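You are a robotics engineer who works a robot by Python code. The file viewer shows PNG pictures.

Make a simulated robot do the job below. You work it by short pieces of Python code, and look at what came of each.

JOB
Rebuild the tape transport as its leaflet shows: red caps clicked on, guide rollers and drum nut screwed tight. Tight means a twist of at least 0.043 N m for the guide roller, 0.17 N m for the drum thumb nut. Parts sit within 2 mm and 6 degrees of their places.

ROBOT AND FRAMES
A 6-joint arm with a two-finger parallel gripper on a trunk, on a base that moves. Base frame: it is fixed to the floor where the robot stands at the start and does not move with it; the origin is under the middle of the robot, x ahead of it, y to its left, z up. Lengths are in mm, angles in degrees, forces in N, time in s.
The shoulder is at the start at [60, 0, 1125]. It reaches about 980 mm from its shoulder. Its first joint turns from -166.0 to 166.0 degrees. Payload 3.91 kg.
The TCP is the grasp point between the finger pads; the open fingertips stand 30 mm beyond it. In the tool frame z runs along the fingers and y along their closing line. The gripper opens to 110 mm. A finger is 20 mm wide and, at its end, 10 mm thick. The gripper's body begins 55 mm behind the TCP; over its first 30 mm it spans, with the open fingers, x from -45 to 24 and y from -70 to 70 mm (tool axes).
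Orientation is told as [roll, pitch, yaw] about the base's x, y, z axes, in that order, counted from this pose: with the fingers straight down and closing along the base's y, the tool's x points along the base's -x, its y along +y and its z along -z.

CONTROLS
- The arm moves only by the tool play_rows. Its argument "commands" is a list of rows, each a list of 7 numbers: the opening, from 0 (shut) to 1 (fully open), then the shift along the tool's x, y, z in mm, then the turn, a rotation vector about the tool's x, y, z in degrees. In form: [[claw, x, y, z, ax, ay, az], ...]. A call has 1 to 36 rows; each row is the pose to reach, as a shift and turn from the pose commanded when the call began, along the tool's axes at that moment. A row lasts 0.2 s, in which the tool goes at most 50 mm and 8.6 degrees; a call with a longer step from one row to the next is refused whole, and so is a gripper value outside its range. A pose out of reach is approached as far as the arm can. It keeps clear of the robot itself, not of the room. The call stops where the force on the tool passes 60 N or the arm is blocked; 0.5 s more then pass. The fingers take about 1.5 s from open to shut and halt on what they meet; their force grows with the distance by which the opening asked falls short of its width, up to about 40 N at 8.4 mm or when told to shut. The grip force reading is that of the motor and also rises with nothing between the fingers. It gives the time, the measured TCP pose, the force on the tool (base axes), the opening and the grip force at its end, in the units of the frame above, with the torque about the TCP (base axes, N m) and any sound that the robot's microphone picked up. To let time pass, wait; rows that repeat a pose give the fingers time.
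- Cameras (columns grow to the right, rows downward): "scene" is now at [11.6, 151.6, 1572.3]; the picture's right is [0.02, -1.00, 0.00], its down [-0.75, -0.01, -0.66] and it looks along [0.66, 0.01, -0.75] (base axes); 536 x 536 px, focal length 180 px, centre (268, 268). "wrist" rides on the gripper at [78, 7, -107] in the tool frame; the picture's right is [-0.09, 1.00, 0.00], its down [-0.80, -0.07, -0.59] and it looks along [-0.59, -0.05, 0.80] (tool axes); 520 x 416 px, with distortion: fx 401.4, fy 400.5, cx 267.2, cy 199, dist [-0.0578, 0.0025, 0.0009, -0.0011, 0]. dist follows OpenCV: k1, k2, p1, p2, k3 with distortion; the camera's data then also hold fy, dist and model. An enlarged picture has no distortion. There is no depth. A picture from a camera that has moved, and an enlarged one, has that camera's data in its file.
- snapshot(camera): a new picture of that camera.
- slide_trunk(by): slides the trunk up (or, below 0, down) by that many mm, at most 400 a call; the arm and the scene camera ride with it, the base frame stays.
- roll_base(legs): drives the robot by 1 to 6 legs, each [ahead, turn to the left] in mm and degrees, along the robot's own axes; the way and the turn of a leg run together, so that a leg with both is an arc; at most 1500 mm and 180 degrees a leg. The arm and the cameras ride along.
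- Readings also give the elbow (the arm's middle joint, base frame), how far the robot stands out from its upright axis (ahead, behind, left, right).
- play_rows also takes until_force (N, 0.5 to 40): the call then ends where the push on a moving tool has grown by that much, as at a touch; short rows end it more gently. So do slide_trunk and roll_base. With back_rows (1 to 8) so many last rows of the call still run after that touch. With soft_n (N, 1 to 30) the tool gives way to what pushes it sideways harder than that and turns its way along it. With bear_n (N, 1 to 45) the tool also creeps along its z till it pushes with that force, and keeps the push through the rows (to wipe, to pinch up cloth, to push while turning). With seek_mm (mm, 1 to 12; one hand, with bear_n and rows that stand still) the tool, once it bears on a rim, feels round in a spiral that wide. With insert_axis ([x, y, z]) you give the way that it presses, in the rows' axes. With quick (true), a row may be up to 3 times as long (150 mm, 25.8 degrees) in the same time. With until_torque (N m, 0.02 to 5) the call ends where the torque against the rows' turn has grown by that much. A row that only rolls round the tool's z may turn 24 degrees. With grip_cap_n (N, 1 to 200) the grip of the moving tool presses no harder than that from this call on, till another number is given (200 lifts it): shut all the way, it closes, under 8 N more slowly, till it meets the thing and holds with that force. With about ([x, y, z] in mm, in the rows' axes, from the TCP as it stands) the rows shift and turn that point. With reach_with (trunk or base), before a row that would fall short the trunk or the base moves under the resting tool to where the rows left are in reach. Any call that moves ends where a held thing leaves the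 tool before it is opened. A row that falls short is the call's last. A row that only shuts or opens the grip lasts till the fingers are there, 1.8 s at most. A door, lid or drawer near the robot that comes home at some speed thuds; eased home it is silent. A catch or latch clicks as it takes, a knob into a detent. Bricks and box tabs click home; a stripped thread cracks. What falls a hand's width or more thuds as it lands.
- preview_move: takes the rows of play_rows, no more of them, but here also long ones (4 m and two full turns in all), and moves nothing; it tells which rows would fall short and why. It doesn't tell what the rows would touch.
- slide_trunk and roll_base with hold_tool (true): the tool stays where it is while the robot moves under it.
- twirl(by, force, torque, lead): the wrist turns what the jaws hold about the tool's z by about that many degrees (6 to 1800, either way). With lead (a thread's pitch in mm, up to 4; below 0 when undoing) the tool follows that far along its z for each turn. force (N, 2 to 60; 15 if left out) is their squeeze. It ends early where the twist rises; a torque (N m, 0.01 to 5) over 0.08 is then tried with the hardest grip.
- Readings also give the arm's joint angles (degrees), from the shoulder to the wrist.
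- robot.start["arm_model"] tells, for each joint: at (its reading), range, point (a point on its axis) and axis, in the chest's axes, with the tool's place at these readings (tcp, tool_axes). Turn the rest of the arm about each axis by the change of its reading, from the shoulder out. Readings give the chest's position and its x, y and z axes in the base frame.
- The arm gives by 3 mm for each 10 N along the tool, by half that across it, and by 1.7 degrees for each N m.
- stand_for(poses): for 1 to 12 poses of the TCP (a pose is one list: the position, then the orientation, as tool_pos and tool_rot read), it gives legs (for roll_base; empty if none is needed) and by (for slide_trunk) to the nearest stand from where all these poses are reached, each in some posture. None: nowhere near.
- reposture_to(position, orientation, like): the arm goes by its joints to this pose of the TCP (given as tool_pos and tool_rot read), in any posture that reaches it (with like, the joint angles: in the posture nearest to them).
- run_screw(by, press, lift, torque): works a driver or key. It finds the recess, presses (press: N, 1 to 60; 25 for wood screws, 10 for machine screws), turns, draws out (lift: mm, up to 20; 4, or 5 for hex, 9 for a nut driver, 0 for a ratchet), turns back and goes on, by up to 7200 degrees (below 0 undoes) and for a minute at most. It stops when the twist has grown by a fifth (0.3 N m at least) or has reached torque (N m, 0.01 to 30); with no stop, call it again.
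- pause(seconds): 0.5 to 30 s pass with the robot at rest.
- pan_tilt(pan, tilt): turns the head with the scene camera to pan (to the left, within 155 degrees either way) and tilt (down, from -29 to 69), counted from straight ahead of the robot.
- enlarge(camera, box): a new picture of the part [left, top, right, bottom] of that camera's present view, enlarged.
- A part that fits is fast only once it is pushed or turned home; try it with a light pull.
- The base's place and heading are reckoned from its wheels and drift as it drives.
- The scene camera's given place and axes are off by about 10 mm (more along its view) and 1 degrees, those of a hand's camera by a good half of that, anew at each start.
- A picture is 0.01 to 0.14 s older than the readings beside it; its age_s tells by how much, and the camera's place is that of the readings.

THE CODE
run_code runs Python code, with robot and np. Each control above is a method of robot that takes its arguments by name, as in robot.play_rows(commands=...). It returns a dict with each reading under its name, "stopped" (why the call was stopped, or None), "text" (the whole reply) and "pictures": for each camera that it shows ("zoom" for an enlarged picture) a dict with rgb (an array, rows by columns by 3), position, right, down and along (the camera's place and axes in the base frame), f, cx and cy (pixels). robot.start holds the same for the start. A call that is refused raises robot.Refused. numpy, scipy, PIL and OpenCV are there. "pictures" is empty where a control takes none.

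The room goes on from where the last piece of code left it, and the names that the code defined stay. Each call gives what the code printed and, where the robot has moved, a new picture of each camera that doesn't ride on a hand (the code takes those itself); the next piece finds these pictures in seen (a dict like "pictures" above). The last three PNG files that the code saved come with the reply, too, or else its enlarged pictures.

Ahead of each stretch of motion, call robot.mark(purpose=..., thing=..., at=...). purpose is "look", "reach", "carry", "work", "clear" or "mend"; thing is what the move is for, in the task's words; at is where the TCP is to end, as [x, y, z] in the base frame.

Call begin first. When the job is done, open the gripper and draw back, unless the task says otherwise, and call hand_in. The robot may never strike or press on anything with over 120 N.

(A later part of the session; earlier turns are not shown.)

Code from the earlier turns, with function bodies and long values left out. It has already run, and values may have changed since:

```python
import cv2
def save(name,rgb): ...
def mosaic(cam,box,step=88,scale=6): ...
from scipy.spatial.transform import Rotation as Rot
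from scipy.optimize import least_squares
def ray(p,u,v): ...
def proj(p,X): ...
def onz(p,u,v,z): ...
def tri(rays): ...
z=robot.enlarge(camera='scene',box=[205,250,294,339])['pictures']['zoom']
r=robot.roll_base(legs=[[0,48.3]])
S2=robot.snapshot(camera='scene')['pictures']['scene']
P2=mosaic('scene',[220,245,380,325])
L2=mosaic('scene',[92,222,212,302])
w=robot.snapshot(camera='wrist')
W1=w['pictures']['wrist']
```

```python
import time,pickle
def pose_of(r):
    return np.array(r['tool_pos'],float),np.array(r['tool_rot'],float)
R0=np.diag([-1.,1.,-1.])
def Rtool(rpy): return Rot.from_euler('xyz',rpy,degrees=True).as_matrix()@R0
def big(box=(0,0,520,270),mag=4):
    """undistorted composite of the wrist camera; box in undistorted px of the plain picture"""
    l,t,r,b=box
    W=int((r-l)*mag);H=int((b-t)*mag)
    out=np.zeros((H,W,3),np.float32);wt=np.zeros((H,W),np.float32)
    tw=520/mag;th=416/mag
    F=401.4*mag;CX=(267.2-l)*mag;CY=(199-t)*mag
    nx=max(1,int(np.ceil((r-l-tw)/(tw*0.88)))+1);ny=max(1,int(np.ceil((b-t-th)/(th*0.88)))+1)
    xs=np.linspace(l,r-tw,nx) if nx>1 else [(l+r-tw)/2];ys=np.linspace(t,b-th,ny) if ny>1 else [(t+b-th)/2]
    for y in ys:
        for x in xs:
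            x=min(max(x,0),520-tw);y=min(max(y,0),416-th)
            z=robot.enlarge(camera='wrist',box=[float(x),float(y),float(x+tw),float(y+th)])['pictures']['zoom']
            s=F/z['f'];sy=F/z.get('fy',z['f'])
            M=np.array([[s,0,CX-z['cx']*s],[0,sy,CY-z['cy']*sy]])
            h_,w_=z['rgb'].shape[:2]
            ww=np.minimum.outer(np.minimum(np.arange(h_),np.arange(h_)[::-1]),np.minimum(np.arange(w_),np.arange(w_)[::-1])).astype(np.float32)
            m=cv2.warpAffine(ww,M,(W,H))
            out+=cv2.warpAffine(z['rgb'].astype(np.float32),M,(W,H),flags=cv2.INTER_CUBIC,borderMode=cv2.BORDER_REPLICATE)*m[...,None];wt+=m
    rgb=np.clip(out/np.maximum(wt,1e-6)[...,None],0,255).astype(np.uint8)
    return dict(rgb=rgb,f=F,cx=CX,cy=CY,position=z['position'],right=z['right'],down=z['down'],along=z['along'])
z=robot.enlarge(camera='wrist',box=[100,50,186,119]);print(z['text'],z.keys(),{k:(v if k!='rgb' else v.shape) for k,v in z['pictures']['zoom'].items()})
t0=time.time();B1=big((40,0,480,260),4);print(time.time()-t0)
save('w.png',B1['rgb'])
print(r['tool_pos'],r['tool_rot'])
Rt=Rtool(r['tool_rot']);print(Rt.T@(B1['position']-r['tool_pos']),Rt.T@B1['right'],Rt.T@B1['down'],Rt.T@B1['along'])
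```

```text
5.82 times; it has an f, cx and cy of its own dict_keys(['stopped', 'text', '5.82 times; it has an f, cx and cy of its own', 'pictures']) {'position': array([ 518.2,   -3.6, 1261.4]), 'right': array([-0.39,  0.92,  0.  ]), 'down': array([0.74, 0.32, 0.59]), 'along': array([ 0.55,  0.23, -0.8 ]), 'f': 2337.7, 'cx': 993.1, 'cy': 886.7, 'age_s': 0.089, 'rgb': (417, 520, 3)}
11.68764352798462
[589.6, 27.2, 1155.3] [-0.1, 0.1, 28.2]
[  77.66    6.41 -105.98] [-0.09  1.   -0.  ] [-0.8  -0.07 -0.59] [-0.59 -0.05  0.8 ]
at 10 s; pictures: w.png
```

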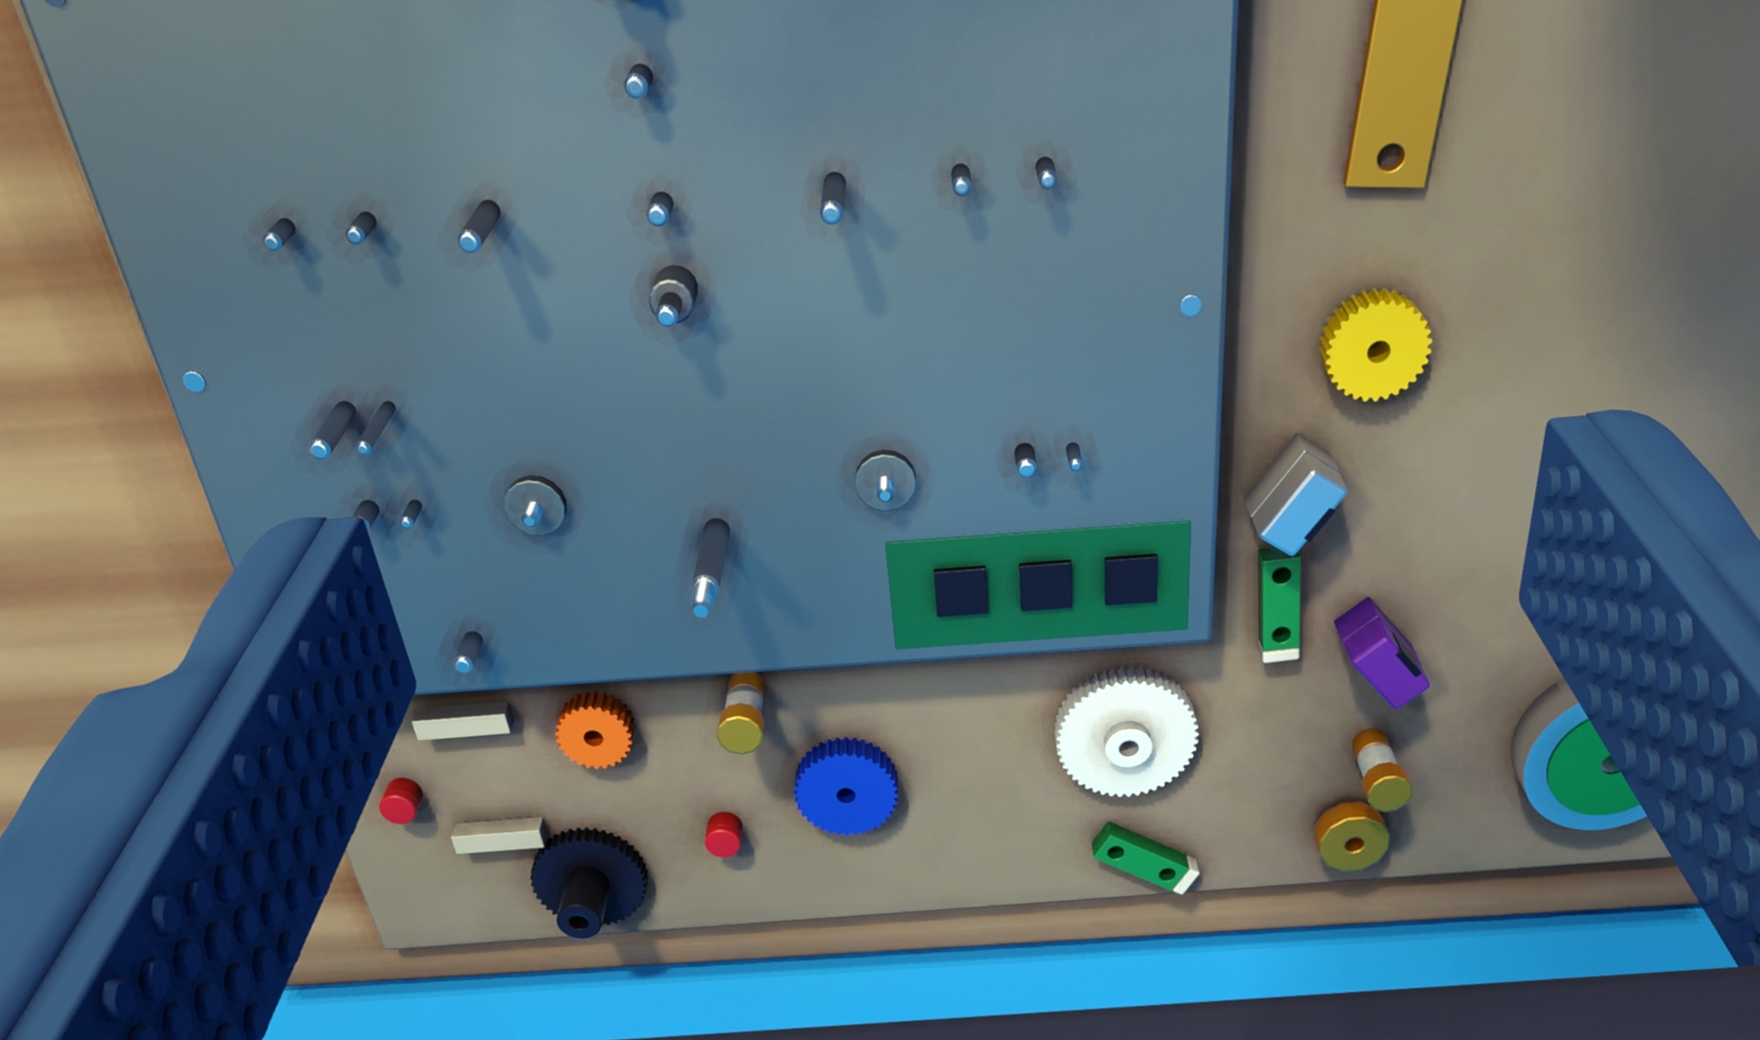

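```python
def sp(u,v): return ray(S2,220+(u+.5)/12-.5/6,245+(v+.5)/12-.5/6)
pairs={'screwL':((1050,523),(1190,305)),'screwR':((1739,540),(193,381)),'plate':((913,606),(1391,157)),'yellow':((904,490),(1379,351)),'white':((1040,250),(1128,747)),'blue':((1246,235),(846,795)),'orange':((1441,292),(593,737)),'nut':((857,167),(1354,845)),'matBR':((1595,155),(385,947)),'pcbFR':((1241,396),(886,543)),'pcbFL':((1029,392),(1190,521)),'drum':((1398,347),(701,609))}
th=np.radians(28.1);n_=np.array([np.cos(th),np.sin(th)]);t_=np.array([-np.sin(th),np.cos(th)])
for k,(a,b) in pairs.items():
    X,e=tri([sp(*a),ray(B1,*b)]);print(k,X,np.round(e,1),round(X[:2]@n_),round(X[:2]@t_))
for z in (815,835):
  for uv in [(300,986),(1700,907),(385,947),(1660,858),(593,737)]:
    X=onz(B1,*uv,z);print(z,uv,X,round(X[:2]@n_),round(X[:2]@t_))
```

```text
screwL [626.91 131.42 857.29] [13.5 13.5] 615 -179
screwR [703.82 -89.16 922.41] [5.8 5.8] 579 -410
plate [578.29 166.75 835.85] [13.6 13.6] 589 -125
yellow [623.88 191.45 839.47] [14.6 14.6] 641 -125
white [772.43 190.87 838.65] [16.5 16.5] 771 -195
blue [815.65 110.75 851.79] [16.1 16.1] 772 -286
orange [790.36  27.32 892.63] [13.8 13.8] 710 -348
nut [788.6  289.2  825.58] [17.6 17.6] 832 -116
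matBR [818.87  -5.02 964.7 ] [14.3 14.3] 720 -390
pcbFR [714.14  83.69 870.98] [14.1 14.1] 669 -263
pcbFL [684.06 163.06 854.8 ] [14.8 14.8] 680 -178
drum [716.86  37.33 930.54] [12.4 12.4] 650 -305
815 (300, 986) [993.39 -51.34 815.  ] 852 -513
815 (1700, 907) [754.3  410.24 815.  ] 859 7
815 (385, 947) [961.17 -25.97 815.  ] 836 -476
815 (1660, 858) [741.5  382.06 815.  ] 834 -12
815 (593, 737) [839.89  18.2  815.  ] 749 -380
835 (300, 986) [972.1 -49.2 835. ] 834 -501
835 (1700, 907) [743.72 391.69 835.  ] 841 -5
835 (385, 947) [941.32 -24.97 835.  ] 819 -465
835 (1660, 858) [731.49 364.78 835.  ] 817 -23
835 (593, 737) [825.47  17.22 835.  ] 736 -374
at 10 s; pictures: none, as the robot has not moved
```

```python
from scipy.spatial.transform import Slerp
TH=28.1
RW=Rot.from_euler('z',TH,degrees=True).as_matrix()   # bench -> base
def Rz(a): return Rot.from_euler('z',a,degrees=True).as_matrix()
def RT(yaw,pitch=0): return Rz(yaw)@Rot.from_euler('y',pitch,degrees=True).as_matrix()@R0
def meas(r): return RW.T@np.array(r['tool_pos'],float),RW.T@Rtool(r['tool_rot'])
def rpy(R): return Rot.from_matrix(R@R0).as_euler('xyz',degrees=True)
class St: pass
S=St();S.p,_=meas(r);S.R=RT(0.04);S.g=110.;S.r=r;S.log=[];S.views=[]
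def mark(purpose,thing,p): robot.mark(purpose=purpose,thing=thing,at=[round(float(x),1) for x in RW@np.array(p,float)])
def rows_for(ps,Rs,gs):
    return [[float(np.clip(g/110,0,1))]+[float(x) for x in S.R.T@(p-S.p)]+[float(x) for x in Rot.from_matrix(S.R.T@R).as_rotvec(degrees=True)] for p,R,g in zip(ps,Rs,gs)]
def report(r):
    p,R=meas(r)
    print('t',r['clock'],'meas',p,rpy(R),'cmd',S.p,rpy(S.R),'F',RW.T@np.array(r['wrist_force']),'T',RW.T@np.array(r['wrist_torque']),'w',r['gripper_width'],'gf',r['gripper_force'])
    std=('clock','tool_pos','tool_rot','wrist_force','wrist_torque','gripper_','joint angles','elbow','trunk travel','robot x','stands out','chest','head pan','stops so far')
    for l in r['text'].split('\n'):
        if not l.startswith(std): print('   >',l)
def play(ps,Rs,gs,**kw):
    r=robot.play_rows(commands=rows_for(ps,Rs,gs),**kw)
    S.r=r;S.g=gs[-1]
    if r['stopped'] or any(k in kw for k in('bear_n','soft_n')):
        S.p,S.R=meas(r);S.resync=True
    else: S.p,S.R=np.array(ps[-1],float),Rs[-1]
    S.log.append((S.p.copy(),S.R.copy(),r))
    report(r);return r
def path(wps,v=38,w=7.5,blend=25,minrows=2,gspan=(0,1)):
    """wps: list of (p,R or None,g or None); rounded corners, eased start and end"""
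    P=[S.p];RR=[S.R];G=[S.g]
    for p,R,g in wps:
        P.append(np.array(p,float));RR.append(RR[-1] if R is None else R);G.append(G[-1] if g is None else g)
    n=len(P)-1
    # parameter u in [0,n]; dense sampling with quadratic corner blends
    def pos(u):
        for i in range(1,n):
            la=np.linalg.norm(P[i]-P[i-1]);lb=np.linalg.norm(P[i+1]-P[i])
            if la<1e-6 or lb<1e-6: continue
            a=min(blend/la,.45);b=min(blend/lb,.45)
            if i-a<u<i+b:
                s=(u-(i-a))/a*.5 if u<i else .5+(u-i)/b*.5
                A=P[i]+(P[i-1]-P[i])*a;B=P[i]+(P[i+1]-P[i])*b
                return (1-s)**2*A+2*s*(1-s)*P[i]+s*s*B
        i=min(int(u),n-1);return P[i]+(P[i+1]-P[i])*(u-i)
    sl=Slerp(np.arange(n+1),Rot.from_matrix(np.array(RR)))
    us=np.linspace(0,n,200*n+1);pp=np.array([pos(u) for u in us]);rr=sl(us)
    dr=np.degrees((rr[:-1].inv()*rr[1:]).magnitude())
    c=np.concatenate([[0],np.cumsum(np.maximum(np.maximum(np.linalg.norm(np.diff(pp,axis=0),axis=1)/v,dr/w),1e-9))])
    T=c[-1];ramp=min(2.0,max(T,0.5));N=max(minrows,int(np.ceil(T+ramp)))
    tt=np.linspace(0,N,N*50+1);rp=min(2.0,N/2);vel=np.minimum(1,np.minimum(tt,N-tt)/rp);s=np.concatenate([[0],np.cumsum((vel[1:]+vel[:-1])/2)]);s=s/s[-1]*T
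    uu=np.interp(s[50::50],c,us);uu[-1]=n
    return [pos(u) for u in uu],[sl(u).as_matrix() for u in uu],[float(np.interp(u,np.arange(n+1),G)) for u in uu]
def go(wps,v=38,w=7.5,blend=25,minrows=2,hold=0,**kw):
    ps,Rs,gs=path(wps,v,w,blend,minrows)
    ps+=[ps[-1]]*hold;Rs+=[Rs[-1]]*hold;gs+=[gs[-1]]*hold
    while len(ps)>36:
        r=play(ps[:36],Rs[:36],gs[:36],**kw);ps,Rs,gs=ps[36:],Rs[36:],gs[36:]
        if r['stopped']: return r
    return play(ps,Rs,gs,**kw)
def view(box=(0,0,520,270),mag=4,name=None):
    B=big(box,mag)
    for k in('position','right','down','along'): B[k]=RW.T@np.array(B[k])
    B['p'],B['R']=S.p.copy(),S.R.copy();B['mp'],B['mR']=meas(S.r);B['w']=S.r['gripper_width'];B['id']=len(S.views)
    S.views.append(B)
    if name: save(name,B['rgb'])
    return B
for k in('position','right','down','along'): B1[k]=RW.T@np.array(B1[k])
B1['p'],B1['R']=S.p.copy(),S.R.copy();B1['mp'],B1['mR']=meas(r);B1['w']=109.9;B1['id']=0;S.views.append(B1)
print(S.p)
mark('reach','orange gear',[745,-378,860])
go([([625,-325,1020],RT(0),110)])
V1=view((20,0,500,265),4,'w.png')
```

```text
[ 532.91 -253.71 1155.3 ]
t 12.2 meas [ 623.63 -326.07 1021.  ] [-0.1  0.1  0.1] cmd [ 625. -325. 1020.] [0. 0. 0.] F [ 0.36  0.04 -0.1 ] T [0.   0.   0.02] w 109.9 gf 0.0
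   > joints allow a turn about the tool's z of: [190.0, -150.0]
at 12 s; pictures: scene, w.png
```

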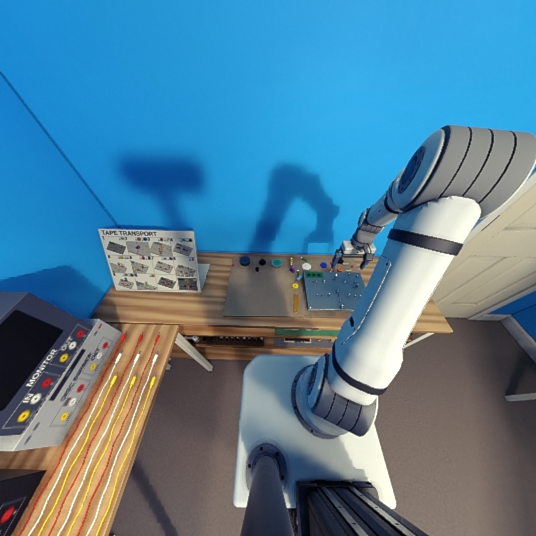

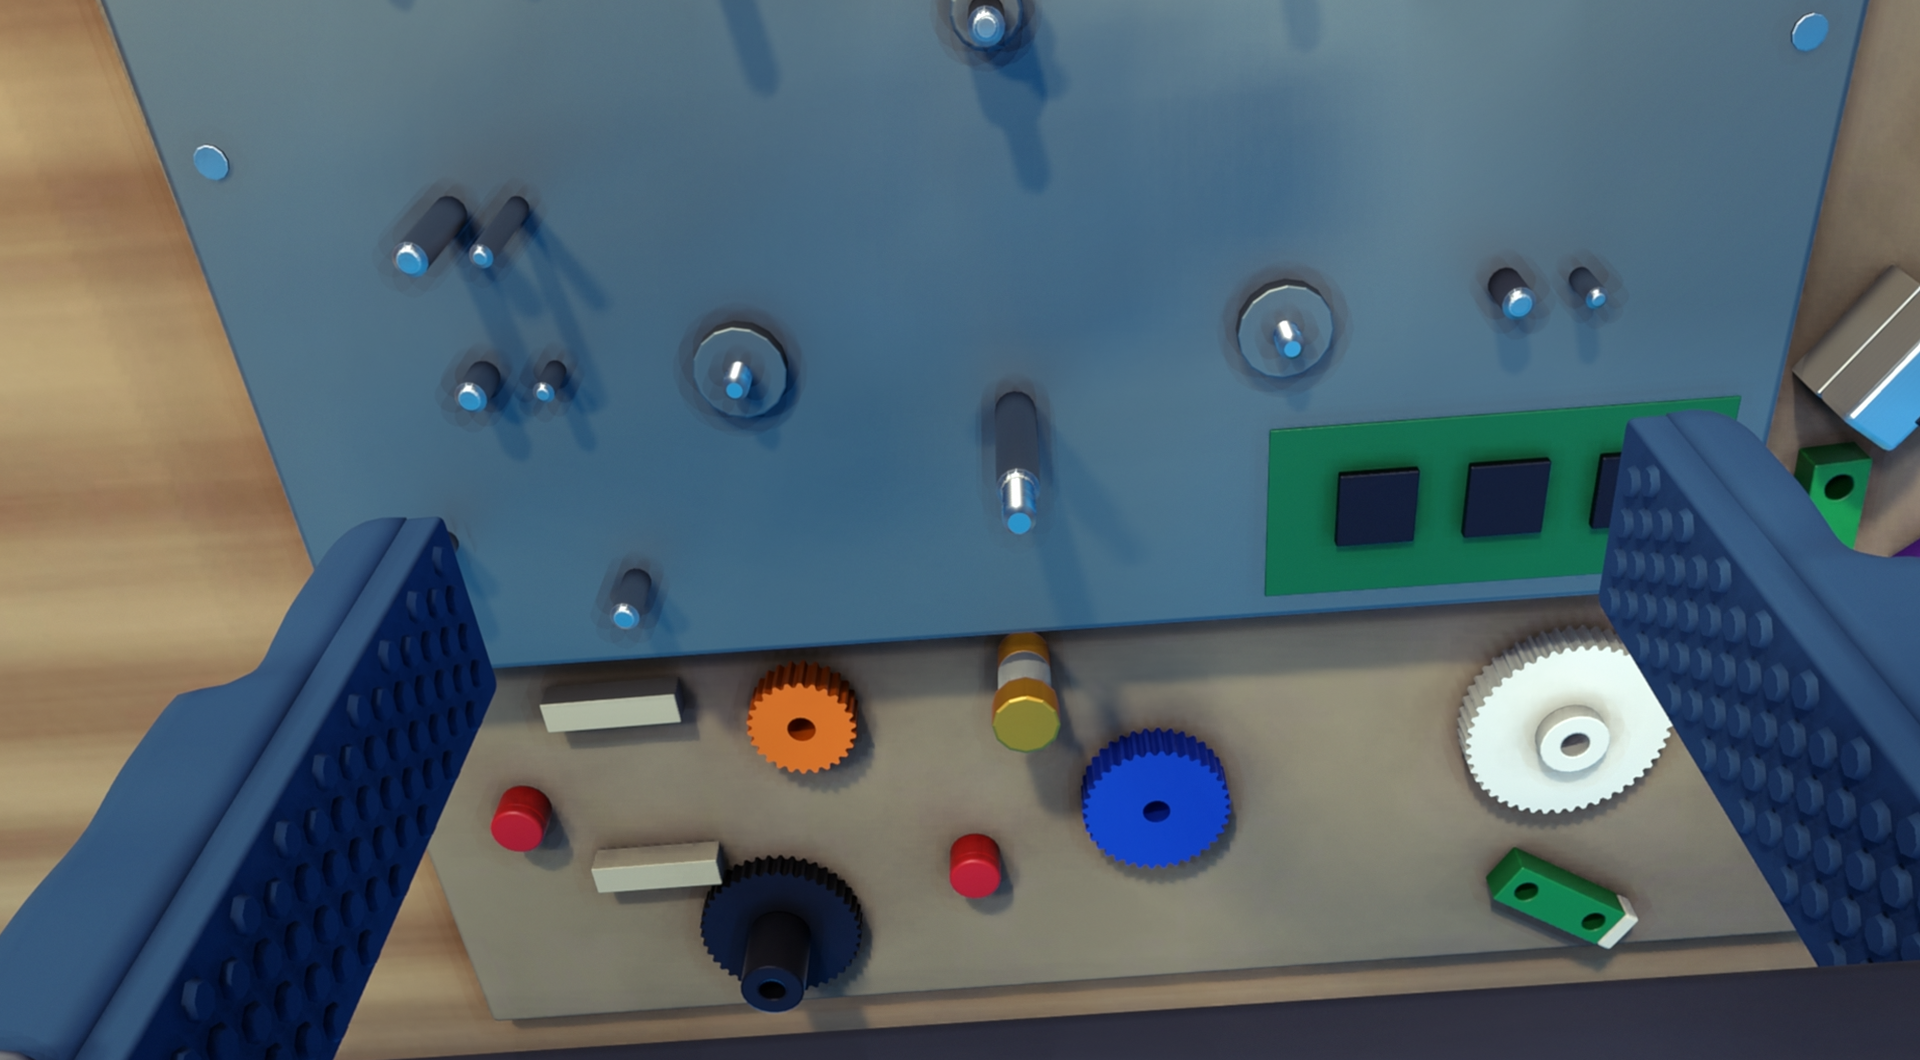

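```python
obs={}
def add(vid,d):
    for k,uv in d.items(): obs.setdefault(k,{})[vid]=np.array(uv,float)
add(0,dict(scrL=(1190,305),scrR=(193.5,381),pinch=(318.5,449),capstan=(364.5,447),hRs=(407,521),gR=(531,520),gL=(885,495),drum=(701,610),hLb=(1027,467),hLs=(1076,464),yel=(463.5,664),postB=(667,315),pcb1=(886,543),pcb2=(896,648),pcb3=(1190,521),
  o_orange=(593,737),o_blue=(846,795),o_white=(1128.5,747),o_reelR=(578,922),o_capR=(398,806),o_capM=(723,840),o_guide2=(740,734),o_b1a=(1115,852),o_b1b=(1166.5,873),matBR=(385,947),o_b2a=(1281,575)))
add(1,dict(scrL=(1809,32),scrR=(211,162),pinch=(409.5,260),capstan=(481,258),hRs=(543.5,393),gR=(735,389),gL=(1292,348),drum=(1019,522),hLb=(1518,304),hLs=(1596,299),yel=(624.5,617),postB=(986,27),pcb1=(1270,430),pcb2=(1266,595),pcb3=(1739,396),
  o_orange=(801,728),o_blue=(1156,810),o_white=(1575,744),o_reelR=(771,990),o_capR=(518,829),o_capM=(975,877),o_guide2=(1026,724),o_b1a=(1526,891),o_b1b=(1593,921),matBR=(496,1018),o_b2a=(1839,486)))
for k,o in obs.items():
    X,e=tri([ray(S.views[i],*uv) for i,uv in o.items()]);print(k,X,np.round(e,2))
for B in S.views:
    print(B['mR'].T@(B['position']-B['mp']),B['R'].T@(B['position']-B['p']),np.round(B['R'].T@B['right'],4).tolist(),np.round(B['R'].T@B['along'],4).tolist())
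```

```text
scrL [ 618.67 -182.01  819.52] [1.36 1.36]
scrR [ 619.22 -474.73  806.69] [0.97 0.97]
pinch [ 635.65 -435.89  825.21] [0.44 0.44]
capstan [ 637.39 -423.51  822.25] [0.41 0.41]
hRs [ 675.85 -428.56  792.93] [0.02 0.02]
gR [ 672.76 -384.25  806.86] [0.5 0.5]
gL [ 665.33 -272.11  826.78] [1.28 1.28]
drum [ 680.79 -326.3   859.72] [1.31 1.31]
hLb [ 660.23 -229.88  826.92] [1.47 1.47]
hLs [ 660.18 -215.65  827.79] [1.51 1.51]
yel [ 732.54 -424.38  791.16] [1.08 1.08]
postB [ 603.16 -325.48  833.22] [0.68 0.68]
pcb1 [ 687.47 -274.18  814.38] [1.23 1.23]
pcb2 [ 724.74 -274.65  816.42] [1.61 1.61]
pcb3 [ 686.37 -180.99  818.43] [1.48 1.48]
o_orange [ 765.4  -386.13  793.88] [1.69 1.69]
o_blue [ 791.23 -299.1   803.84] [1.71 1.71]
o_white [ 774.84 -199.75  810.57] [1.95 1.95]
o_reelR [ 815.42 -396.51  834.64] [1.95 1.95]
o_capR [ 750.28 -439.36  848.47] [2.12 2.12]
o_capM [ 806.18 -345.7   806.32] [2.3 2.3]
o_guide2 [ 750.63 -329.23  821.19] [1.8 1.8]
o_b1a [ 823.53 -204.73  806.57] [1.93 1.93]
o_b1b [ 835.14 -186.15  806.66] [2.11 2.11]
matBR [ 809.35 -461.09  846.47] [1.38 1.38]
o_b2a [ 714.85 -149.8   805.74] [1.6 1.6]
[  77.66    6.41 -105.98] [  77.49    6.51 -106.1 ] [-0.0882, 0.996, -0.0003] [-0.5912, -0.0521, 0.8049]
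[  76.49    6.92 -105.28] [  77.69    5.9  -106.4 ] [-0.0891, 0.9961, 0.0014] [-0.5928, -0.0541, 0.8035]
at 12 s; pictures: none, as the robot has not moved
```

```python
def blob(B,uv,tol=28,rad=30):
    u,v=int(round(uv[0])),int(round(uv[1]));im=B['rgb'];H_,W_=im.shape[:2]
    x0,y0=max(u-rad,0),max(v-rad,0);c=cv2.GaussianBlur(im[y0:v+rad+1,x0:u+rad+1].astype(np.float32),(0,0),0.7)
    col=np.median(c[v-y0-1:v-y0+2,u-x0-1:u-x0+2].reshape(-1,3),0)
    d=np.linalg.norm(c-col,axis=2);m=(d<tol).astype(np.uint8)
    m=cv2.morphologyEx(m,cv2.MORPH_OPEN,np.ones((3,3),np.uint8))
    n,lab=cv2.connectedComponents(m,connectivity=4);k=lab[v-y0,u-x0]
    if k==0: return None,0
    ys,xs=np.nonzero(lab==k);return np.array([xs.mean()+x0,ys.mean()+y0]),len(xs)
def sheet(items,name,rad=30,sc=4,cols=8):
    T=[]
    for B,uv,lab in items:
        M=np.array([[sc,0,(rad-uv[0])*sc],[0,sc,(rad-uv[1])*sc]],float)
        c=cv2.warpAffine(B['rgb'],M,(2*rad*sc,2*rad*sc),flags=cv2.INTER_CUBIC)
        cv2.drawMarker(c,(rad*sc,rad*sc),(255,0,255),cv2.MARKER_CROSS,14,1);cv2.putText(c,lab,(3,14),0,.5,(255,255,0),1);T.append(c)
    while len(T)%cols: T.append(np.zeros_like(T[0]))
    save(name,np.vstack([np.hstack(T[i:i+cols]) for i in range(0,len(T),cols)]))
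it=[]
for k,o in obs.items():
    for i,uv in o.items():
        if k.startswith(('scr','pinch','caps','h','g','drum','yel','post')):
            c,n=blob(S.views[i],uv)
            if c is not None and np.linalg.norm(c-uv)<3: o[i]=c
            else: print('keep',k,i,c,uv)
        it.append((S.views[i],o[i],k+str(i)))
sheet(it,'sh.png',rad=24,sc=4,cols=10)
```

```text
keep pinch 1 [409.81 263.84] [409.5 260. ]
keep capstan 0 None [364.5 447. ]
keep hRs 0 None [407. 521.]
keep hLb 0 [1026.44  470.29] [1027.  467.]
keep hLb 1 [1520.38  306.65] [1518.  304.]
keep hLs 0 None [1076.  464.]
keep postB 0 [666.03 318.24] [667. 315.]
at 12 s; pictures: sh.png
```

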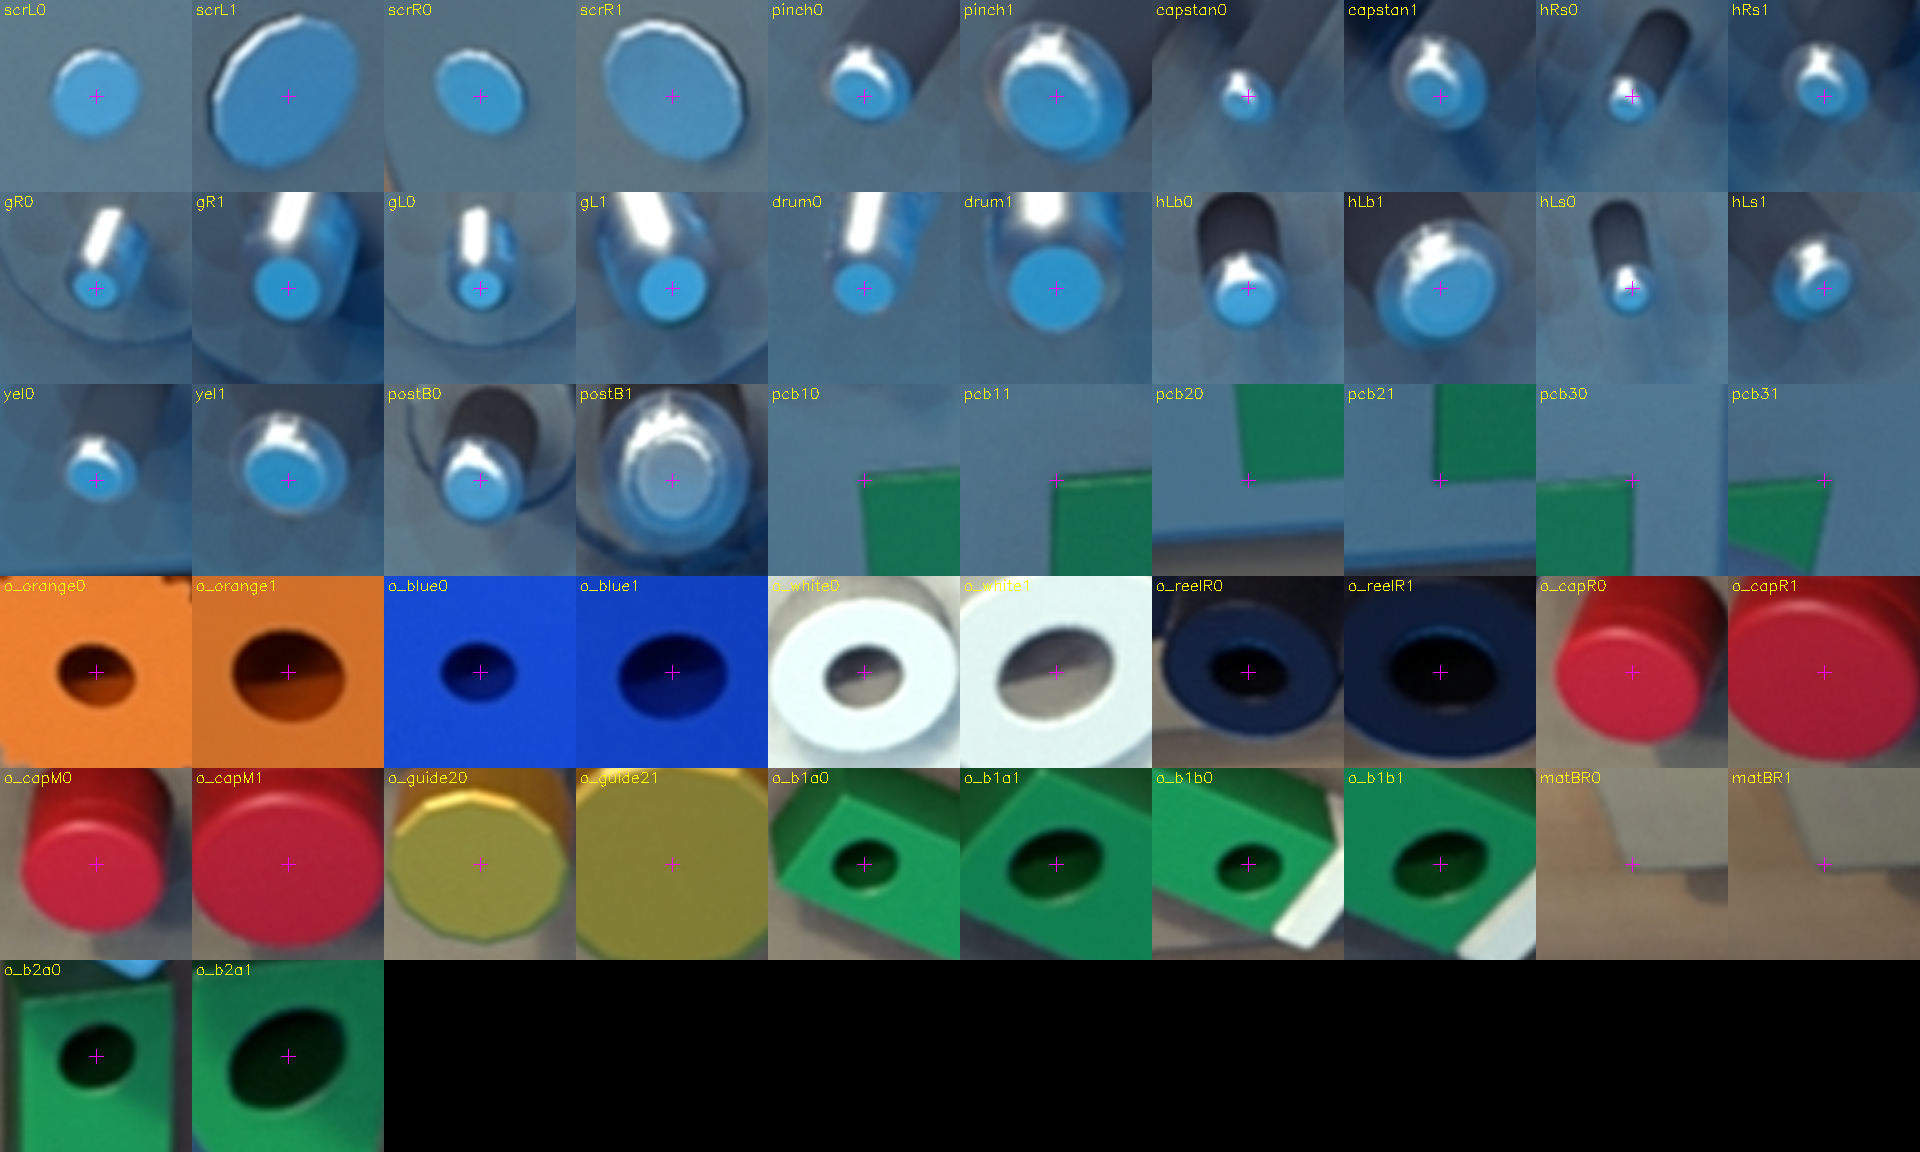

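```python
V0=S.views[0]
C0=np.array([77.2,6.7,-106.0])
RC0=np.mean([B['mR'].T@np.stack([B['right'],B['down'],B['along']],1) for B in S.views],0);u_,_,v_=np.linalg.svd(RC0);RC0=u_@v_
def toolprior(B):
    Rc=np.stack([B['right'],B['down'],B['along']],1);R2=Rc@RC0.T
    R=Rot.from_matrix([R2,B['mR']]).mean().as_matrix()
    return (B['mp']+B['position']-R@C0)/2,R
def pj(B,c,Rc,X):
    q=(np.atleast_2d(X)-c)@Rc
    return q[:,:2]/q[:,2:]*B['f']+[B['cx'],B['cy']]
fobs=[] # (view, sx, sy, uv)
fobs+=[(1,1,-1,(442,518)),(1,-1,-1,(496,686)),(1,1,1,(1629,422)),(1,-1,1,(1600,603))]
samez=[['scrL','scrR','scrFL','scrFR'],['pcb1','pcb2','pcb3','pcb4'],['gL','gR'],['hLb','hLs','hRs','hRb'],['o_capR','o_capM'],['o_b1a','o_b1b','o_b2a','o_b2b'],['postB','postF'],['reelL','reelR'],['bL1','bL2','bR1','bR2']]
PT={};HE=dict(c=C0.copy(),R=RC0.copy(),a=10.,d=0.)
def BA(vids=None,verbose=True,sp=0.6,sr=0.08):
    vids=vids or sorted({i for o in obs.values() for i in o})
    names=[k for k,o in obs.items() if len([i for i in o if i in vids])>=2 or (len([i for i in o if i in vids])==1 and any(k in g and any(len(obs.get(j,{}))>=2 for j in g) for g in samez))]
    pri={i:toolprior(S.views[i]) for i in vids}
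    X0=[]
    for k in names:
        if k in PT: X0.append(PT[k])
        else:
            i=[i for i in obs[k] if i in vids][-1];X0.append(onz(S.views[i],*obs[k][i],825))
    idx={k:j for j,k in enumerate(names)};nv=len(vids)
    per={i:([idx[k] for k in names if i in obs[k]],np.array([obs[k][i] for k in names if i in obs[k]])) for i in vids}
    def unpack(x):
        c=C0+x[:3];Rc=RC0@Rot.from_rotvec(x[3:6],degrees=True).as_matrix()
        T={i:(pri[i][0]+x[8+6*j:11+6*j],Rot.from_rotvec(x[11+6*j:14+6*j],degrees=True).as_matrix()@pri[i][1]) for j,i in enumerate(vids)}
        return c,Rc,T,x[8+6*nv:].reshape(-1,3)
    def res(x,split=False):
        c,Rc,T,X=unpack(x);o=[];e={}
        for i in vids:
            p,R=T[i];e[i]=pj(S.views[i],p+R@c,R@Rc,X[per[i][0]])-per[i][1];o.append(e[i].ravel()/1.0)
        fe=[]
        for i,sx,sy,uv in fobs:
            B=S.views[i];fe.append((pj(B,c,Rc,[sx*(10+x[6]),sy*(B['w']/2+x[7]),30])[0]-uv))
        o.append(np.ravel(fe)/2.5)
        o+=[x[:3]/6,x[3:6]/1,x[6:8]/2,(x[8:8+6*nv].reshape(-1,6)/([sp]*3+[sr]*3)).ravel()]
        for g in samez:
            zz=np.array([X[idx[k],2] for k in g if k in idx])
            if len(zz)>1:o.append((zz-zz.mean())/0.05)
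        return (e,fe) if split else np.concatenate(o)
    x0=np.concatenate([np.zeros(8+6*nv),np.ravel(X0)])
    s=least_squares(res,x0,loss='soft_l1',f_scale=1.5,x_scale='jac')
    c,Rc,T,X=unpack(s.x);HE.update(c=c,R=Rc,a=10+s.x[6],d=s.x[7])
    cov=np.linalg.pinv(s.jac.T@s.jac);sd=np.sqrt(np.diag(cov))
    for k in names: PT[k]=X[idx[k]]
    for i in vids: S.views[i]['T']=T[i]
    e,fe=res(s.x,True)
    print('HE',c,s.x[3:6],'a,d',HE['a'],HE['d'],'sd',sd[:8],'fing',np.round(np.ravel(fe),1))
    for j,i in enumerate(vids):
        B=S.views[i];print('view',i,'rms',np.sqrt((e[i]**2).mean()).round(2),'T-prior',s.x[8+6*j:14+6*j],'T-cmd',T[i][0]-B['p'],Rot.from_matrix(T[i][1]@B['R'].T).as_rotvec(degrees=True),[(names[per[i][0][m]],e[i][m].round(1).tolist()) for m in range(len(e[i])) if np.abs(e[i][m]).max()>3])
    if verbose:
        for k in names: print(k,PT[k],sd[8+6*nv+3*idx[k]:][:3])
BA()
```

```text
HE [  75.51    3.19 -106.63] [-0.68 -0.19 -0.16] a,d 9.492189930996739 0.1867948309434406 sd [2.12 0.83 3.62 0.3  0.27 0.13 0.28 1.45] fing [-0.5  0.4  0.6 -0.1  0.1 -0.2 -0.1  0. ]
view 0 rms 0.48 T-prior [ 0.05 -0.21  0.15 -0.02 -0.03 -0.03] T-cmd [-0.2  -0.31  0.11] [-0.1   0.1   0.05] []
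view 1 rms 0.28 T-prior [-0.05  0.21 -0.15  0.02  0.03  0.03] T-cmd [-1.05 -0.79  0.51] [-0.1   0.1   0.11] []
scrL [ 622.   -190.01  830.2 ] [2.45 1.21 4.19]
scrR [ 619.41 -470.36  830.2 ] [2.43 1.88 4.19]
pinch [ 629.04 -426.68  863.85] [2.51 1.72 4.98]
capstan [ 633.12 -418.43  853.59] [2.55 1.65 5.04]
hRs [ 663.8  -418.98  838.95] [2.47 1.53 4.19]
gR [ 664.86 -382.08  841.92] [2.5  1.29 4.31]
gL [ 665.69 -278.28  841.92] [2.5  1.09 4.3 ]
drum [ 678.13 -329.97  878.11] [2.59 1.   4.47]
hLb [ 661.93 -236.99  838.95] [2.48 1.13 4.19]
hLs [ 662.39 -222.65  838.95] [2.49 1.18 4.19]
yel [ 708.07 -411.51  849.12] [4.16 2.35 7.08]
postB [ 604.97 -329.48  850.23] [2.35 0.98 4.3 ]
pcb1 [ 687.58 -280.2   829.  ] [2.54 1.15 4.23]
pcb2 [ 725.15 -280.47  829.  ] [2.69 1.23 4.23]
pcb3 [ 688.22 -188.96  829.  ] [2.57 1.35 4.23]
o_orange [ 758.53 -386.81  817.7 ] [4.05 1.82 6.14]
o_blue [ 791.24 -304.42  816.04] [3.37 1.44 4.92]
o_white [ 776.28 -206.77  820.48] [2.98 1.48 4.53]
o_reelR [ 826.02 -403.59  834.43] [4.81 2.03 6.01]
o_capR [ 782.73 -461.27  817.13] [3.73 2.42 5.44]
o_capM [ 807.51 -350.34  817.13] [3.97 1.58 5.44]
o_guide2 [ 748.92 -333.44  836.35] [3.18 1.31 4.9 ]
o_b1a [ 825.48 -211.3   815.54] [3.13 1.53 4.39]
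o_b1b [ 837.1  -192.93  815.54] [3.2  1.6  4.39]
matBR [ 853.35 -488.3   810.08] [8.03 4.59 9.26]
o_b2a [ 716.86 -158.03  815.54] [2.64 1.47 4.39]
at 12 s; pictures: none, as the robot has not moved
```

```python
def cam(B,T=None):
    p,R=T if T is not None else B.get('T') or toolprior(B)
    return p+R@HE['c'],R@HE['R']
def P2(B,X,T=None): return pj(B,*cam(B,T),X)
def Z(B,uv,z,T=None):
    c,Rc=cam(B,T);d=Rc@[(uv[0]-B['cx'])/B['f'],(uv[1]-B['cy'])/B['f'],1];return c+d*(z-c[2])/d[2]
def ortho(B,z,n0,n1,t0,t1,s=5,grid=10,T=None):
    """plan view as seen from the robot: up = +n, left = +t"""
    nn=np.arange(n1,n0,-1/s);tt=np.arange(t1,t0,-1/s);Tt,Nn=np.meshgrid(tt,nn)
    uv=P2(B,np.stack([Nn.ravel(),Tt.ravel(),np.full(Nn.size,z)],1),T).reshape(*Nn.shape,2).astype(np.float32)
    im=cv2.remap(B['rgb'],uv[...,0],uv[...,1],cv2.INTER_CUBIC)
    f=lambda p:(int(round((t1-p[1])*s)),int(round((n1-p[0])*s)))
    if grid:
        for n in np.arange(np.ceil(n0/grid)*grid,n1,grid):
            for t in np.arange(np.ceil(t0/grid)*grid,t1,grid): cv2.circle(im,f((n,t)),1,(255,255,0),-1)
            cv2.putText(im,'%d'%n,(2,f((n,0))[1]+4),0,.4,(255,255,0),1)
        for t in np.arange(np.ceil(t0/grid)*grid,t1,grid): cv2.putText(im,'%d'%t,(f((0,t))[0]-16,12),0,.4,(255,255,0),1)
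    return im,f
def fingers(im,f,p,yaw,w,col=(255,0,255),th=10,hw=10):
    R=Rz(yaw)[:2,:2]
    for sg in(1,-1):
        q=[f(np.array(p[:2])+R@[a,sg*b]) for a,b in[(-hw,w/2),(hw,w/2),(hw,w/2+th),(-hw,w/2+th)]]
        cv2.polylines(im,[np.array(q)],True,col,1)
im,f=ortho(V1,817.5,690,890,-490,-170,5)
fingers(im,f,PT['o_orange'],0,32)
save('o.png',im)
print(Z(V0,(300,986),807),Z(V0,(1700,907),807),Z(V0,(1000,946),807))
```

```text
[ 873.52 -529.17  807.  ] [877.59   7.03 807.  ] [ 875.34 -254.93  807.  ]
at 12 s; pictures: o.png
```

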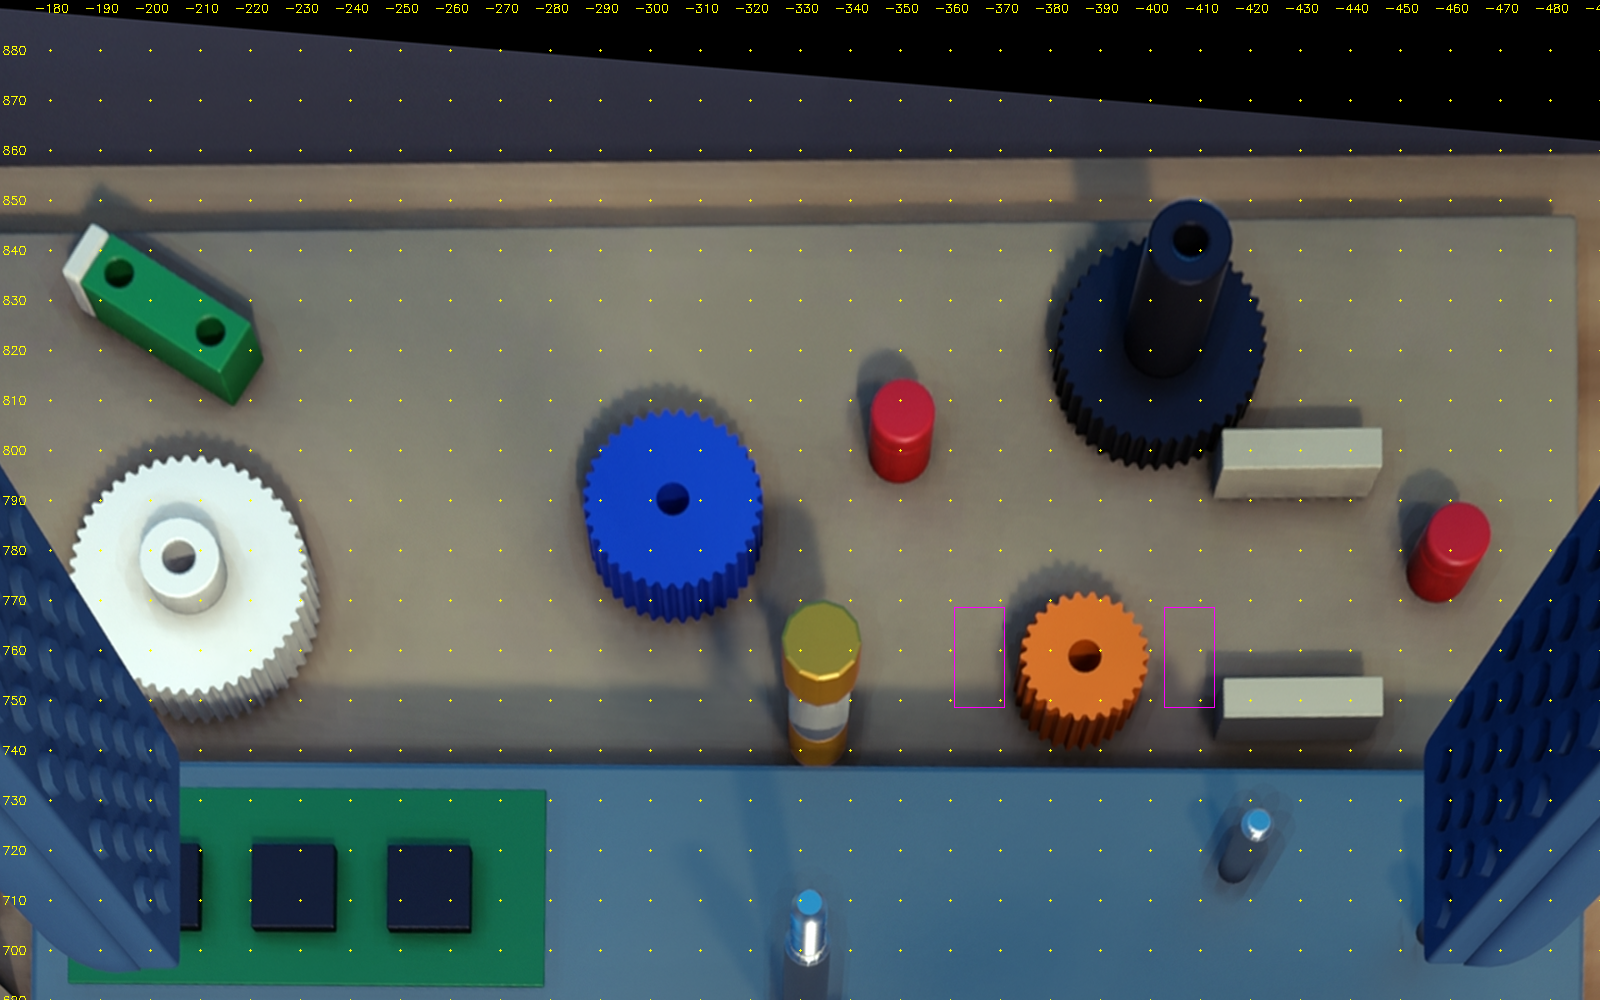

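```python
go([([758.5,-386.8,900],RT(30),34)],hold=2)
V2=view((60,0,460,265),4,'w.png')
```

```text
t 14.2 meas [ 759.64 -387.47  899.8 ] [ 0.  0. 30.] cmd [ 758.5 -386.8  900. ] [ 0.  0. 30.] F [ 0.39 -0.55 -0.5 ] T [ 0.    0.   -0.02] w 33.7 gf 0.1
   > mean force: [0.13, -0.25, 0.23]
   > joints allow a turn about the tool's z of: [220.0, -120.0]
at 14 s; pictures: scene, w.png
```

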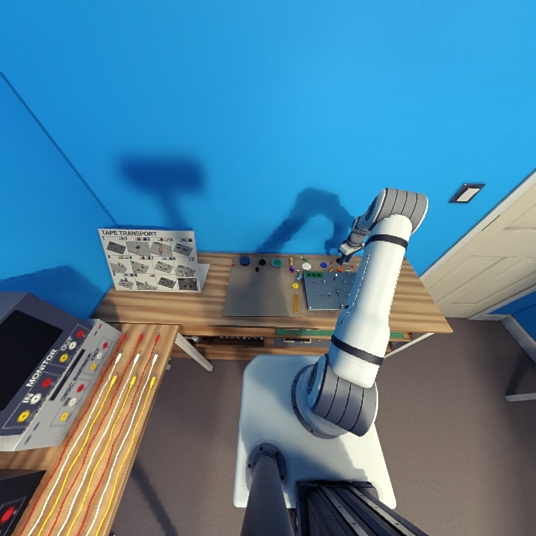

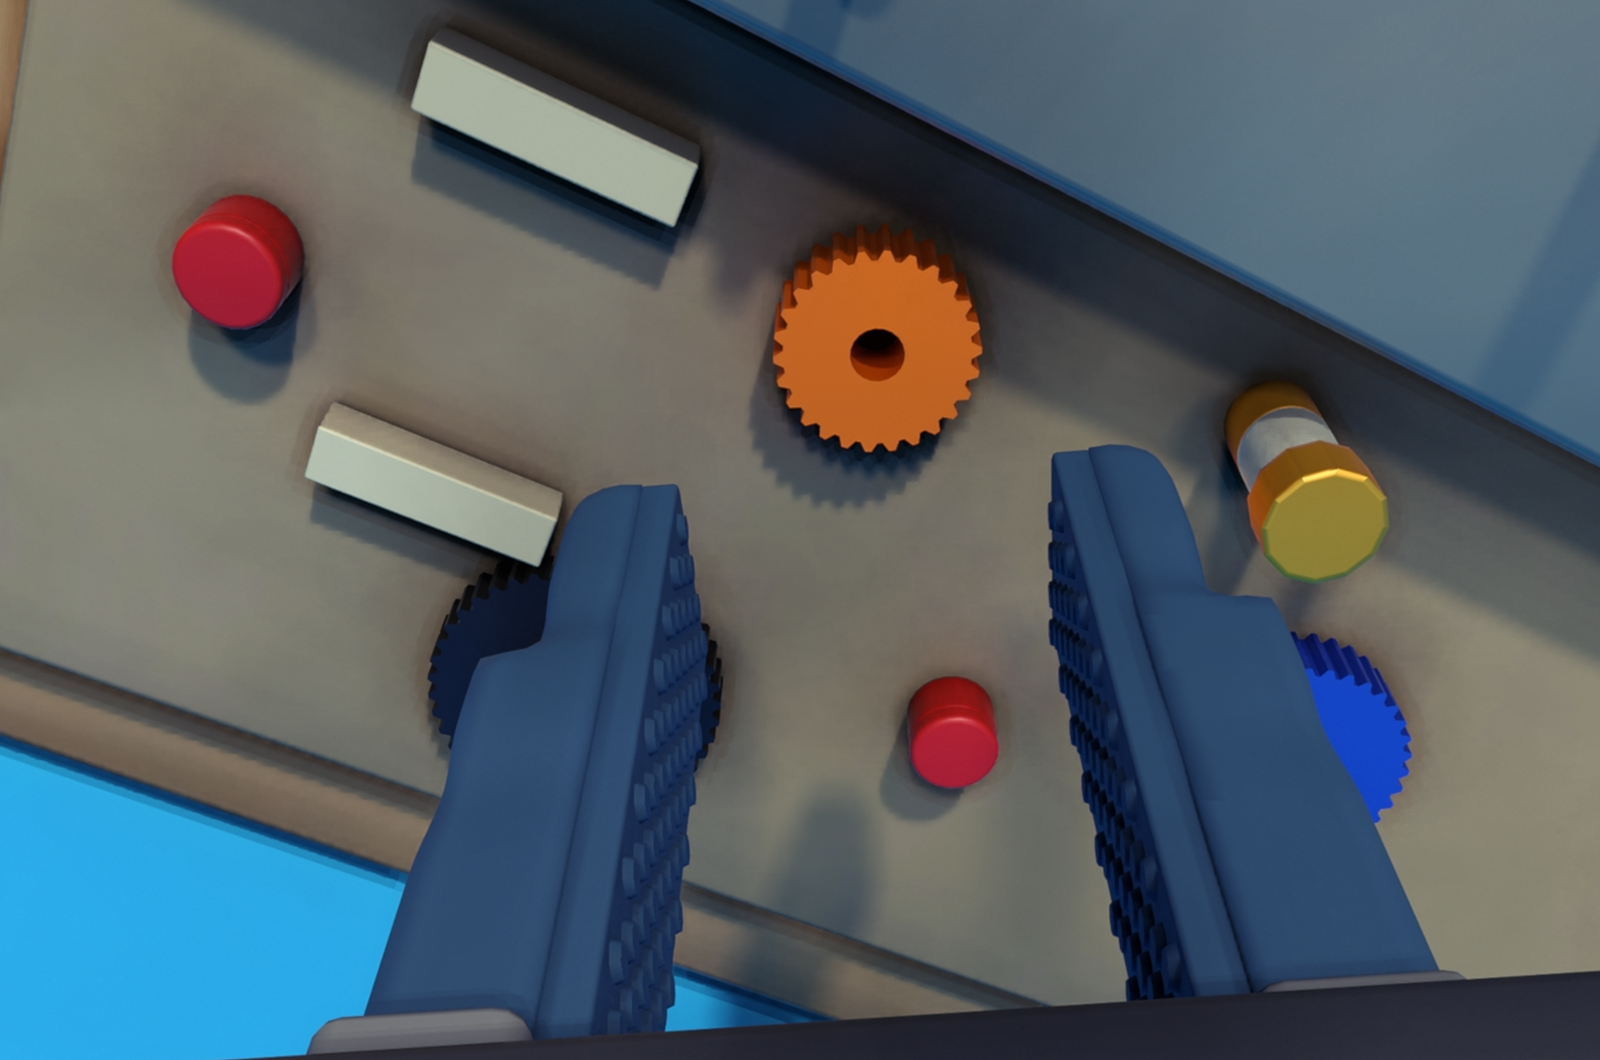

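```python
add(2,dict(o_orange=(877.5,354.5),o_capR=(225.5,274),o_capM=(954,752),o_guide2=(1324.5,526.5),w1a=(429,42),w1b=(412,108),w1c=(675,226),w1d=(697,165),w2a=(320,428),w2b=(305,476),w2c=(540,566),w2d=(557,520)))
add(1,dict(w1a=(541,706),w1b=(547,731),w1c=(681,722),w1d=(676,696),w2a=(592,870),w2b=(598,892),w2c=(722,883),w2d=(717,861)))
samez.append(['w1a','w1b','w1c','w1d','w2a','w2b','w2c','w2d'])
fobs+=[(2,1,-1,(678.5,485)),(2,1,1,(1053.5,453))]
BA()
sheet([(S.views[i],uv,k+str(i)) for k in obs for i,uv in obs[k].items() if i==2 or k.startswith('w')]+[(S.views[i],uv,'f') for i,_,_,uv in fobs],'sh.png',rad=30,sc=3,cols=10)
```

```text
HE [  76.02    2.86 -108.1 ] [-0.59 -0.09 -0.15] a,d 9.623200080875112 0.7236451710402595 sd [0.58 0.45 0.79 0.16 0.15 0.12 0.13 0.26] fing [-0.  -0.6  1.  -0.1  0.7 -1.1  0.3 -0.1 -0.9  0.3 -1.1  1.8]
view 0 rms 0.51 T-prior [ 0.09 -0.32  0.3  -0.03 -0.05 -0.03] T-cmd [-0.17 -0.42  0.27] [-0.1   0.08  0.05] []
view 1 rms 0.52 T-prior [-0.02  0.26 -0.25  0.04  0.03  0.03] T-cmd [-1.02 -0.75  0.41] [-0.09  0.1   0.11] []
view 2 rms 0.32 T-prior [-0.06  0.05 -0.05 -0.02  0.01 -0.01] T-cmd [ 0.61 -0.87 -0.38] [-0.04  0.05  0.1 ] []
scrL [ 621.05 -189.65  831.49] [0.91 0.78 1.81]
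scrR [ 618.58 -469.95  831.49] [0.89 1.14 1.81]
pinch [ 628.29 -426.46  864.91] [1.28 1.42 3.3 ]
capstan [ 632.36 -418.19  854.64] [1.3  1.32 3.36]
hRs [ 662.96 -418.65  840.09] [0.98 0.87 1.78]
gR [ 664.08 -381.8   842.95] [1.06 0.74 2.04]
gL [ 664.89 -277.95  842.95] [1.06 0.58 2.04]
drum [ 677.48 -329.74  878.98] [1.35 0.54 2.39]
hLb [ 661.07 -236.63  840.09] [0.98 0.64 1.78]
hLs [ 661.53 -222.27  840.09] [0.99 0.7  1.78]
yel [ 707.42 -411.26  849.9 ] [3.42 2.03 5.86]
postB [ 604.16 -329.26  851.29] [0.83 0.57 2.14]
pcb1 [ 686.72 -279.84  830.1 ] [1.03 0.58 1.76]
pcb2 [ 724.28 -280.09  830.1 ] [1.18 0.6  1.76]
pcb3 [ 687.36 -188.5   830.1 ] [1.08 0.8  1.76]
o_orange [ 757.86 -386.35  818.6 ] [0.83 0.61 1.33]
o_blue [ 790.54 -303.96  816.83] [2.2  0.67 2.87]
o_white [ 775.45 -206.26  821.51] [1.63 0.86 2.19]
o_reelR [ 825.72 -403.31  834.74] [3.97 1.44 4.39]
o_capR [ 782.09 -460.91  817.84] [0.91 0.76 1.38]
o_capM [ 807.18 -349.85  817.84] [0.96 0.68 1.38]
o_guide2 [ 747.89 -333.06  837.6 ] [0.77 0.59 1.17]
o_b1a [ 824.57 -210.78  816.62] [1.6  0.81 1.85]
o_b1b [ 836.2  -192.39  816.62] [1.66 0.87 1.85]
matBR [ 853.85 -488.5   809.42] [7.55 4.25 8.18]
o_b2a [ 716.   -157.49  816.62] [1.17 0.9  1.85]
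w1a [ 747.19 -446.31  817.34] [0.83 0.69 1.41]
w1b [ 754.6  -446.14  817.34] [0.85 0.69 1.41]
w1c [ 754.35 -414.47  817.34] [0.84 0.63 1.41]
w1d [ 746.88 -414.67  817.34] [0.82 0.63 1.41]
w2a [ 796.97 -445.9   817.34] [0.99 0.72 1.41]
w2b [ 804.33 -446.02  817.34] [1.01 0.73 1.41]
w2c [ 804.   -414.16  817.34] [1.   0.67 1.41]
w2d [ 796.58 -414.31  817.34] [0.98 0.67 1.41]
at 14 s; pictures: sh.png
```

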